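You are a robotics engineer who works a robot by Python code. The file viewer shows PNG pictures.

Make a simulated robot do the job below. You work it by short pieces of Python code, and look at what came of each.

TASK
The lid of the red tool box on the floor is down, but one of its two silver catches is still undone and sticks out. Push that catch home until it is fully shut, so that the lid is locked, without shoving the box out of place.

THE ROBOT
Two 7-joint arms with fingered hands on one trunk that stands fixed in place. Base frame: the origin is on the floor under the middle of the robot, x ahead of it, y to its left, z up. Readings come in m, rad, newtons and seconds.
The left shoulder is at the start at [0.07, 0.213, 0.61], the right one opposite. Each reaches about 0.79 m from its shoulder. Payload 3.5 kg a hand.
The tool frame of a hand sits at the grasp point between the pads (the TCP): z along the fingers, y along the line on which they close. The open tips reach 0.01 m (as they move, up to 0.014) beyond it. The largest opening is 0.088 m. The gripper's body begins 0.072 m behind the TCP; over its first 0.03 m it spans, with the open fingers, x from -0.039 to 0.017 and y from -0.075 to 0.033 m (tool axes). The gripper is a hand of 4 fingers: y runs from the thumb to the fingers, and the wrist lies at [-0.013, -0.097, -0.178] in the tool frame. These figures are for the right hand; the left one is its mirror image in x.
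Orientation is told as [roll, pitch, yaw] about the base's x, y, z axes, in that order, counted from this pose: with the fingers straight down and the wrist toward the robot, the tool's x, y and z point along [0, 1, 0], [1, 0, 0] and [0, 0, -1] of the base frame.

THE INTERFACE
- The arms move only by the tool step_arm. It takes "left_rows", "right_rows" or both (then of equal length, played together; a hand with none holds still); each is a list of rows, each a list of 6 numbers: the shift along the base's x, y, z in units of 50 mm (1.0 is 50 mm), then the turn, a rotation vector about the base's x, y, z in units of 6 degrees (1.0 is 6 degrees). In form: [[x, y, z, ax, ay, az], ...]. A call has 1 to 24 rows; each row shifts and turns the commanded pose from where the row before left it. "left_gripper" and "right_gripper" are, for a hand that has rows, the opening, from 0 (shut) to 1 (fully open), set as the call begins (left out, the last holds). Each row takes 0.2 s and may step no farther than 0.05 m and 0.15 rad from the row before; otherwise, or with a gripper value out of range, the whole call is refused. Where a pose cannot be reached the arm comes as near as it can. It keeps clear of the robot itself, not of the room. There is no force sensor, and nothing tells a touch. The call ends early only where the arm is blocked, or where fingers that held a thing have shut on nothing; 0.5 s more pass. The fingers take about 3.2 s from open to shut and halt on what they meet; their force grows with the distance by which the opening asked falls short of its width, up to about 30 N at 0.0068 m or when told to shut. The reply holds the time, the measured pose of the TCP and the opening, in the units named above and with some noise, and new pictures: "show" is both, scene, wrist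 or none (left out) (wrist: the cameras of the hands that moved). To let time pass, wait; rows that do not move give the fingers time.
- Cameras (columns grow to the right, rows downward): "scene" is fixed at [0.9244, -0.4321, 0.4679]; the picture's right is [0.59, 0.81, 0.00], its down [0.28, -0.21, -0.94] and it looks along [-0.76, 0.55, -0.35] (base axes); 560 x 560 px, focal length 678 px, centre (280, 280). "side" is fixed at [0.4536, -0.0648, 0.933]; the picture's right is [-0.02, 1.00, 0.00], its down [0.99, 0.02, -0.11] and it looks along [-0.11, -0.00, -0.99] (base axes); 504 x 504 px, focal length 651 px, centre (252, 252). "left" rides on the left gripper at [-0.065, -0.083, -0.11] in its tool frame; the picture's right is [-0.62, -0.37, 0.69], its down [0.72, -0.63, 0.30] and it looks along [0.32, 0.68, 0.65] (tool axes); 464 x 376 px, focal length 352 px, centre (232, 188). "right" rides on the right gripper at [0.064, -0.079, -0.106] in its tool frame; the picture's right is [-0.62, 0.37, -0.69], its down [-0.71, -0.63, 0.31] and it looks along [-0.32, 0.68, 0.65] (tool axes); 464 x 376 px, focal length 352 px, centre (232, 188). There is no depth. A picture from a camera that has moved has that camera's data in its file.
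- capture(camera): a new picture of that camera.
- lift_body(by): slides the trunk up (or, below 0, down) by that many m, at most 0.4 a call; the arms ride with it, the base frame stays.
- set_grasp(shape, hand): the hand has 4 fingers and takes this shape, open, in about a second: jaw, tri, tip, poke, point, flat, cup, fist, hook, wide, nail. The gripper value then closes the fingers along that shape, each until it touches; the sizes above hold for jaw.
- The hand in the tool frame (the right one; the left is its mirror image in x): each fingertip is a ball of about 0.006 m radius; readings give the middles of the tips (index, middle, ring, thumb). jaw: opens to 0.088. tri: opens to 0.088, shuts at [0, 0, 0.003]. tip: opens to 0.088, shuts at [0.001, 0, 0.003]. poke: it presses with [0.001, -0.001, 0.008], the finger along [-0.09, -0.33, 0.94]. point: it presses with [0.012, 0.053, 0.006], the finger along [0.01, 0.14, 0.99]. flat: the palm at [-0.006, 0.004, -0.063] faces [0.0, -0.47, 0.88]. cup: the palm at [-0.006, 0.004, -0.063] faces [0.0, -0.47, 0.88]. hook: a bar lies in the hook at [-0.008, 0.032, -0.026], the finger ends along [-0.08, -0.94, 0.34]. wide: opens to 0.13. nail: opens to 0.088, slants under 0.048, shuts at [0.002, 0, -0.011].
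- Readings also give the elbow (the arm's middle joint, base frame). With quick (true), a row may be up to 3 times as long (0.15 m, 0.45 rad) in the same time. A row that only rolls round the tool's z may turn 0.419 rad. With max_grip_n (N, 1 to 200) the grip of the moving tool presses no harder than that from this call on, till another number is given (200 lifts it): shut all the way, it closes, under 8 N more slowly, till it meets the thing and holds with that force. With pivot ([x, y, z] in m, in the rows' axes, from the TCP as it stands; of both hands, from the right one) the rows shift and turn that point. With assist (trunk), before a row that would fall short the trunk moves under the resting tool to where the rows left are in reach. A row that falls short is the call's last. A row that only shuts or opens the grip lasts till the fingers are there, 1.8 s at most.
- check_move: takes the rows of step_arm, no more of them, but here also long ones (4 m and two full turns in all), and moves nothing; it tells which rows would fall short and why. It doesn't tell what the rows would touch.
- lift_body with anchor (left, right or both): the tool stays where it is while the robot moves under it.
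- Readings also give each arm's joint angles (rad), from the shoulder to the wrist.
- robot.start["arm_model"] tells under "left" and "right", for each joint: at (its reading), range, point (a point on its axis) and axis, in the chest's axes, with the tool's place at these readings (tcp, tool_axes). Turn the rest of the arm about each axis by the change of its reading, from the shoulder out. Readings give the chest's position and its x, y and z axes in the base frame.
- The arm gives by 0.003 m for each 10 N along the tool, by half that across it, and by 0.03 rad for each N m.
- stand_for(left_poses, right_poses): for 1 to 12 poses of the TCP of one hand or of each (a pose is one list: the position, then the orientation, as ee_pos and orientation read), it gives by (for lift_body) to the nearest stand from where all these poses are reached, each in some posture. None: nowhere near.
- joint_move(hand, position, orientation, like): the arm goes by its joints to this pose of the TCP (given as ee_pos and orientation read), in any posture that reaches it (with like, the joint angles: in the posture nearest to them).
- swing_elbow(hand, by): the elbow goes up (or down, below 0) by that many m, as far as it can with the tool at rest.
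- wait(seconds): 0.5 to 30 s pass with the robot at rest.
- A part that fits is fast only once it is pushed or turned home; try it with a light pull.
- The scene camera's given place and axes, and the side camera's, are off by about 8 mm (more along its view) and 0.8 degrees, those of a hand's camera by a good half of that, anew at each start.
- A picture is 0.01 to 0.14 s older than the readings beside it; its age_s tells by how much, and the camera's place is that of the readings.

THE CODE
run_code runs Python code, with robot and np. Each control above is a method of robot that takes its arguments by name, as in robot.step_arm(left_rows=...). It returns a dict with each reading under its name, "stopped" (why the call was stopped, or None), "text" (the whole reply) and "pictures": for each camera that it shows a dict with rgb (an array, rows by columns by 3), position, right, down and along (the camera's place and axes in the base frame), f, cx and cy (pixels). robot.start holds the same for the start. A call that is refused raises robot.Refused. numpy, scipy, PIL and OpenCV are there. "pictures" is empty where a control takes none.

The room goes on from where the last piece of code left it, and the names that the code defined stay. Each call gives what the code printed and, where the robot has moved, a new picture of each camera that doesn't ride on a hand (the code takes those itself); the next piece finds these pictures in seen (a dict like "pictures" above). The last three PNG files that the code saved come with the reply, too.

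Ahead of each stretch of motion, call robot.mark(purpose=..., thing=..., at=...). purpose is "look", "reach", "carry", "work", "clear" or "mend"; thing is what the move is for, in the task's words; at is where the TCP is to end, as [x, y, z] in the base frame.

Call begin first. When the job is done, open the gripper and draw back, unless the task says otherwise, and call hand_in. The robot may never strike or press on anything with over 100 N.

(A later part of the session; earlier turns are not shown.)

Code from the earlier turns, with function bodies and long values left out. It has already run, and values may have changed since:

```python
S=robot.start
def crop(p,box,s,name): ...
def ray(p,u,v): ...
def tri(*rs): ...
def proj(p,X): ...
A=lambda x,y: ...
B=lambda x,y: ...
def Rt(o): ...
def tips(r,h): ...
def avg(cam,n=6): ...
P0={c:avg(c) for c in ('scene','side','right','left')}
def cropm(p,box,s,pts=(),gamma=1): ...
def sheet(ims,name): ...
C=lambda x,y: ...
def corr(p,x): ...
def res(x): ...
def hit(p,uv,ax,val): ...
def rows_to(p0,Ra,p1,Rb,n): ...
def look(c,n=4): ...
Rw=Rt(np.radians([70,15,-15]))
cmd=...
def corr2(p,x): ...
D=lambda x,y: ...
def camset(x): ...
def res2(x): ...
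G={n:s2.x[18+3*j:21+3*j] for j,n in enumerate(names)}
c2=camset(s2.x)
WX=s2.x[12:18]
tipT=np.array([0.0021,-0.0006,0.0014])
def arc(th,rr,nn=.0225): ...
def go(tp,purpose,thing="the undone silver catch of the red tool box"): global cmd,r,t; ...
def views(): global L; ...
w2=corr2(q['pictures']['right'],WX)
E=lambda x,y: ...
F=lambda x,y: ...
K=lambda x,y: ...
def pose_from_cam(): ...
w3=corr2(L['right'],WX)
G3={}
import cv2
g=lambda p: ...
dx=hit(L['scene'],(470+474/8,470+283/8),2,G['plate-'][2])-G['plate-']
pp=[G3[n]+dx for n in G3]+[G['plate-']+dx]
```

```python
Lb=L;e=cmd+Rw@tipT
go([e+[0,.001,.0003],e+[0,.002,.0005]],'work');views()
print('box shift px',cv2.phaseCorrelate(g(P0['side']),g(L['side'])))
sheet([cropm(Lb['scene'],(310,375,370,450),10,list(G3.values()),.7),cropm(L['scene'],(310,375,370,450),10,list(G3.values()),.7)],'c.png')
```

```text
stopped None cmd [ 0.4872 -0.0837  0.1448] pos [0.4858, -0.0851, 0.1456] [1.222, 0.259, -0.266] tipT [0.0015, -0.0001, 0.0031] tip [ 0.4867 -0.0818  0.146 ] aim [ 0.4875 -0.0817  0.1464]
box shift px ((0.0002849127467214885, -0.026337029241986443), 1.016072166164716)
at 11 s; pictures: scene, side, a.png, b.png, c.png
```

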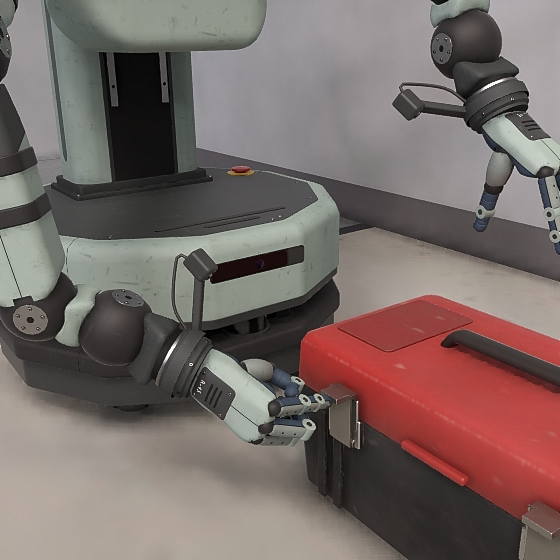

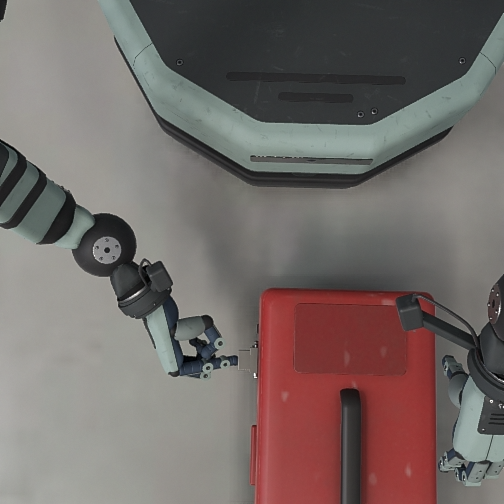

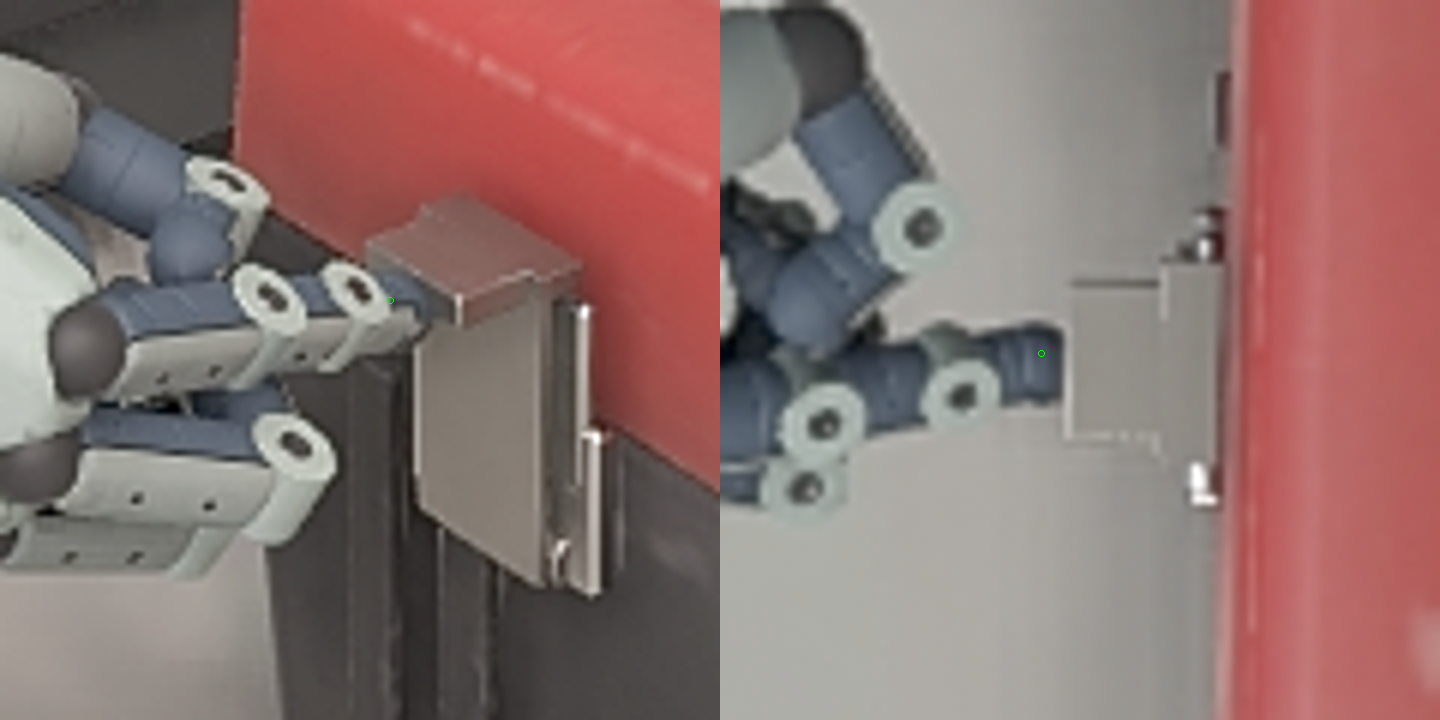

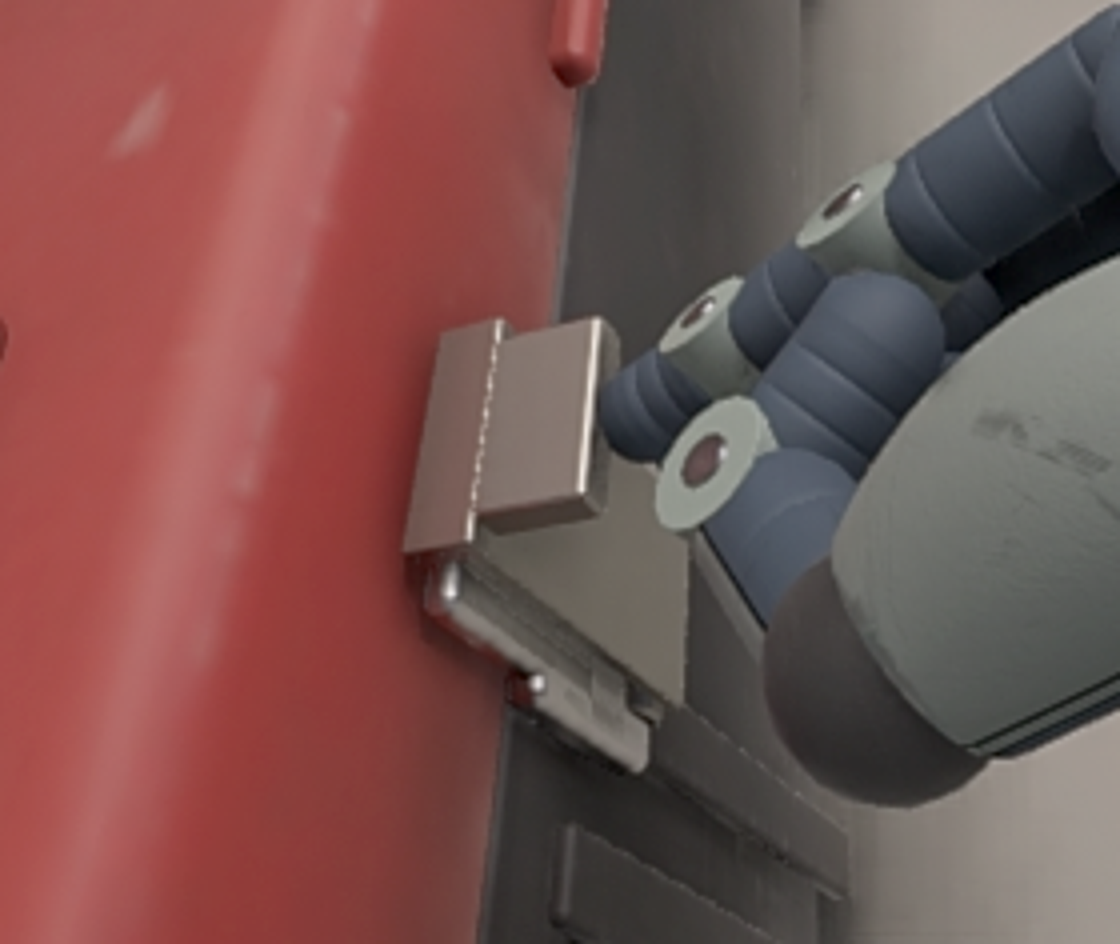

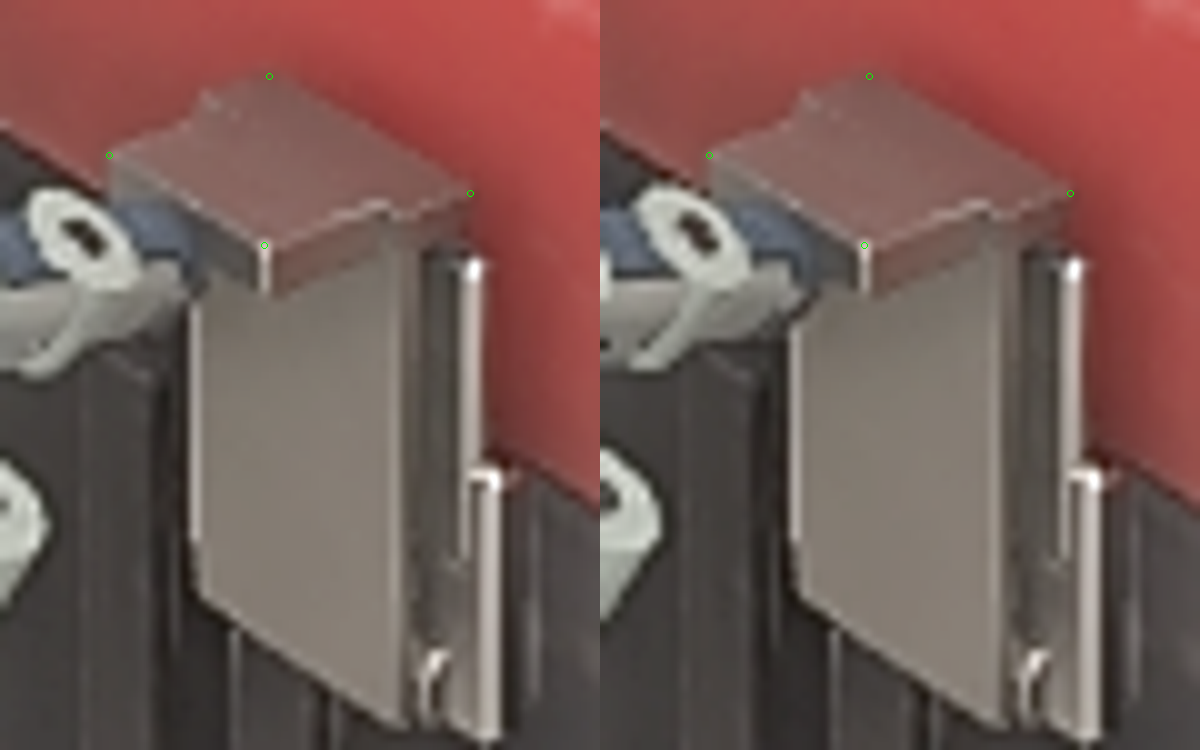

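```python
n=8;u=np.linspace(0,1,n+1);s=3*u**2-2*u**3
goal=cmd+[-.01,-.115,.07];ctrl=cmd+[0,-.07,0]
pts=[(1-a)**2*cmd+2*a*(1-a)*ctrl+a*a*goal for a in s]
rows=[[float(v) for v in (pts[i+1]-pts[i])/.05]+[0,0,0] for i in range(n)]
ck=robot.check_move(right_rows=rows)['text'];print(ck)
assert 'every row is in reach' in ck
robot.mark(purpose="clear",thing="the shut silver catch of the red tool box",at=[float(v) for v in goal])
r=robot.step_arm(right_rows=rows,right_gripper=1);cmd=goal;print(r['text']);t=tips(r,'right')
L={c:look(c) for c in('scene','side','right')}
print('box shift px',cv2.phaseCorrelate(g(P0['side']),g(L['side'])))
cropm(L['scene'],(310,375,370,455),10,list(G3.values()),.7).save('a.png')
cropm(L['right'],(0,0,464,376),2,[],.7).save('b.png')
```

```text
every row is in reach
right fingertips at the last pose, as now bent (base frame): [[0.478, -0.195, 0.217], [0.466, -0.236, 0.222], [0.457, -0.245, 0.214], [0.471, -0.228, 0.232]]
t: 12.7
left_ee_pos: [0.5304, 0.1332, 0.2782]
left_orientation: [0.002, 0.002, -0.002]
left_opening: 0.0876
left_shape: jaw
left_fingertips: [[-0.005, 0.0495, 0.0023], [0.0088, 0.0499, 0.0026], [0.0232, 0.0498, 0.0002], [0.0004, -0.0504, 0.0013]]
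left_joint angles: [2.091, -0.044, 0.239, 1.855, 0.264, 0.401, 0.115]
left_elbow: [0.3404, 0.193, 0.7334]
right_ee_pos: [0.4758, -0.1984, 0.2159]
right_orientation: [1.222, 0.261, -0.266]
right_opening: 0.0001
right_shape: poke
right_fingertips: [[0.0017, 0.001, 0.0035], [-0.0076, -0.0029, -0.0391], [-0.0211, -0.0062, -0.0457], [0.0042, -0.0036, -0.0338]]
right_joint angles: [1.398, 0.689, 0.178, 1.508, -1.079, 0.178, 0.007]
right_elbow: [0.2928, -0.3942, 0.5418]
right joints allow a turn about the tool's z of: [2.793, -0.698]
trunk travel left (down, up): [-0.173, 0.667]
chest position: [0.0023, 0.0006, 0.6105]
chest axes: [[1.0, 0.0, -0.0033], [0.0, 1.0, 0.001], [0.0033, -0.001, 1.0]]
box shift px ((-0.0026320743805854363, -0.023364421626808962), 1.0074650425712268)
at 13 s; pictures: scene, side, a.png, b.png
```

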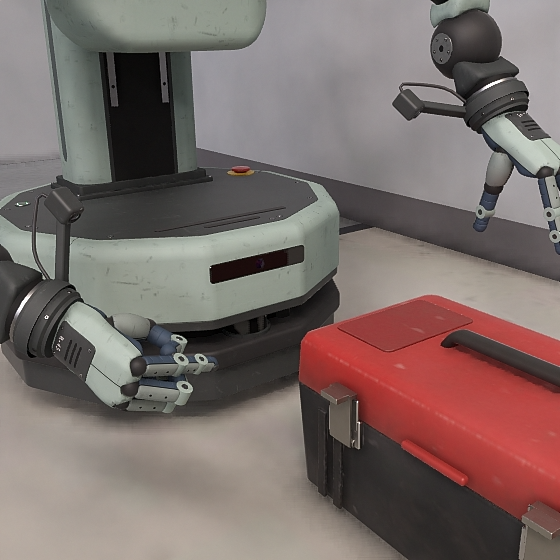

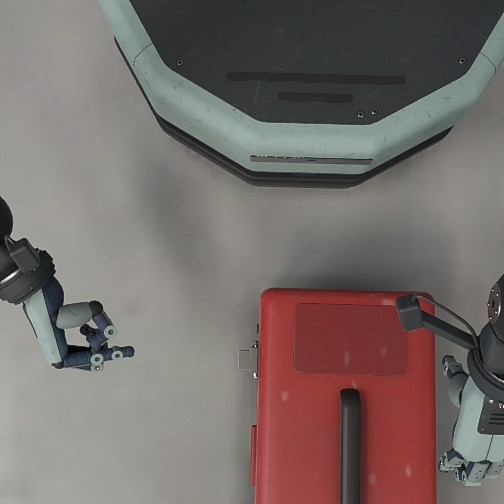

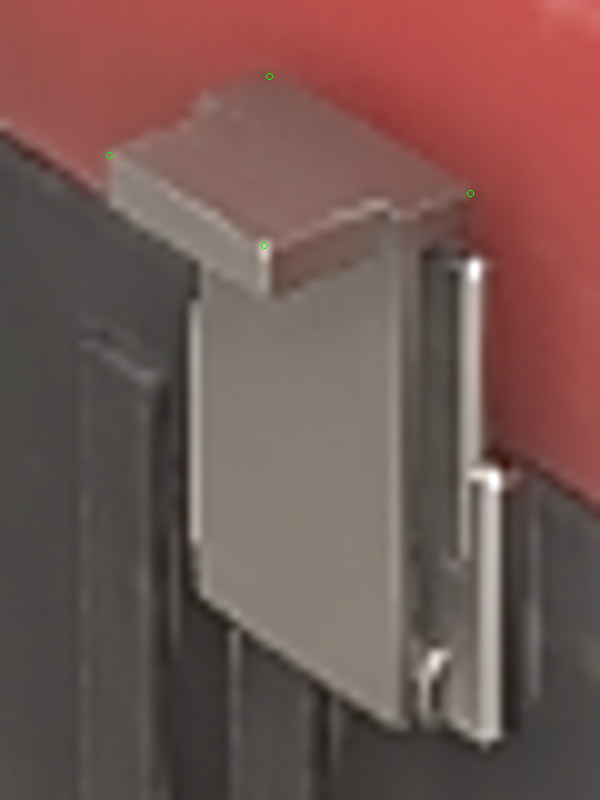

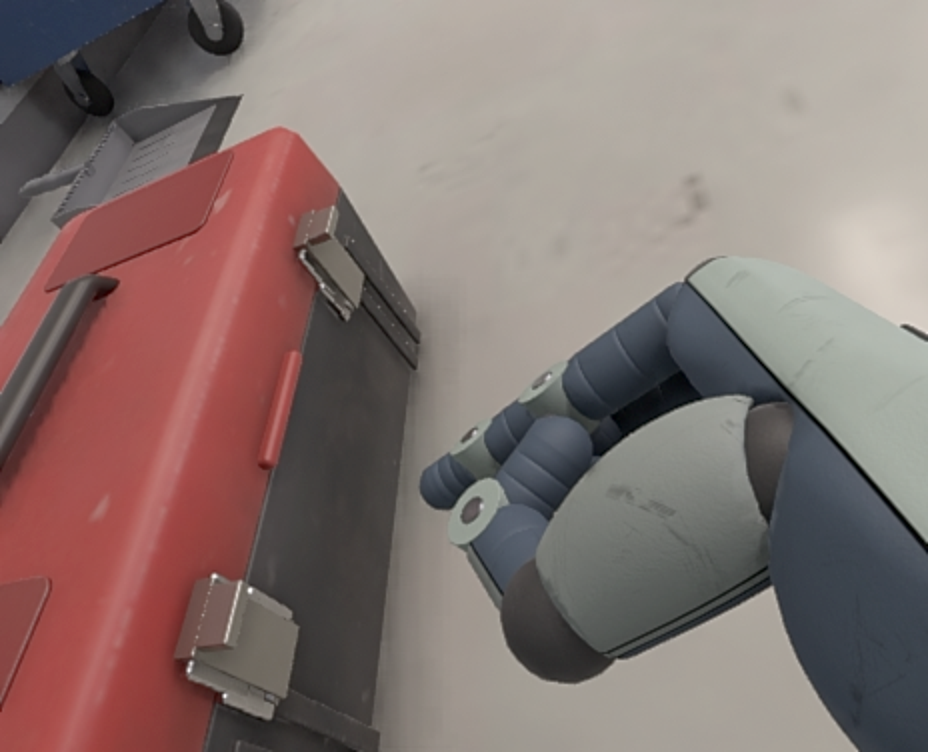

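```python
r=robot.set_grasp(shape='jaw',hand='right');print(r['stopped'],r['right_opening'],r['right_ee_pos'])
L={c:look(c) for c in('scene','side')}
print('box shift px',cv2.phaseCorrelate(g(P0['side']),g(L['side'])))
cropm(L['scene'],(310,375,370,455),8,list(G3.values()),.7).save('a.png')
```

```text
None 0.0809 [0.4758, -0.1981, 0.2157]
box shift px ((-0.031241615538277756, 0.001586527421281403), 1.0143788825472195)
at 14 s; pictures: scene, side, a.png
```

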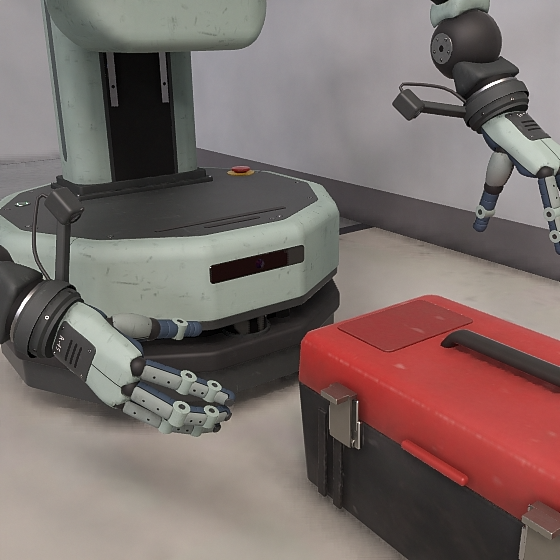

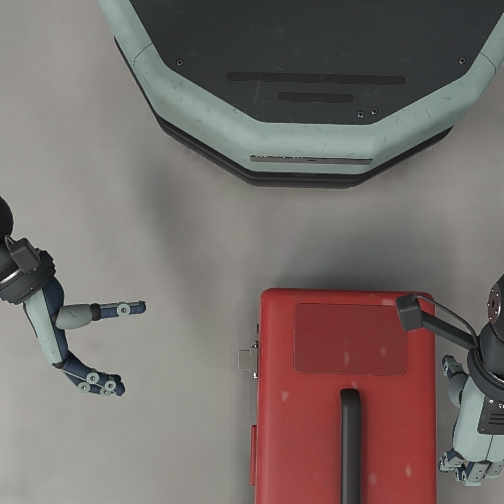

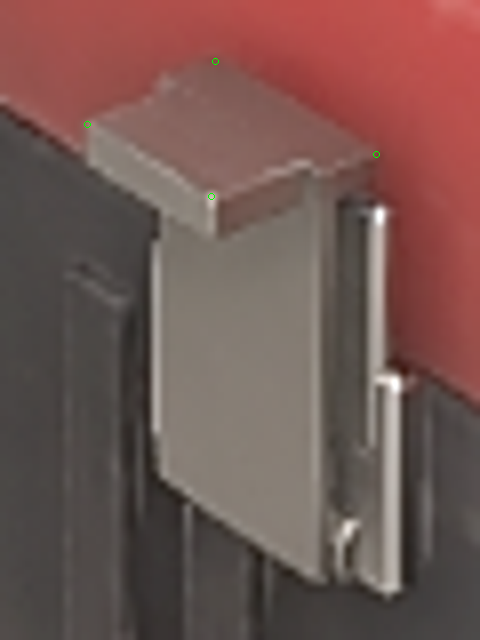

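Request:
hand_in()

```text
Handed in.
```

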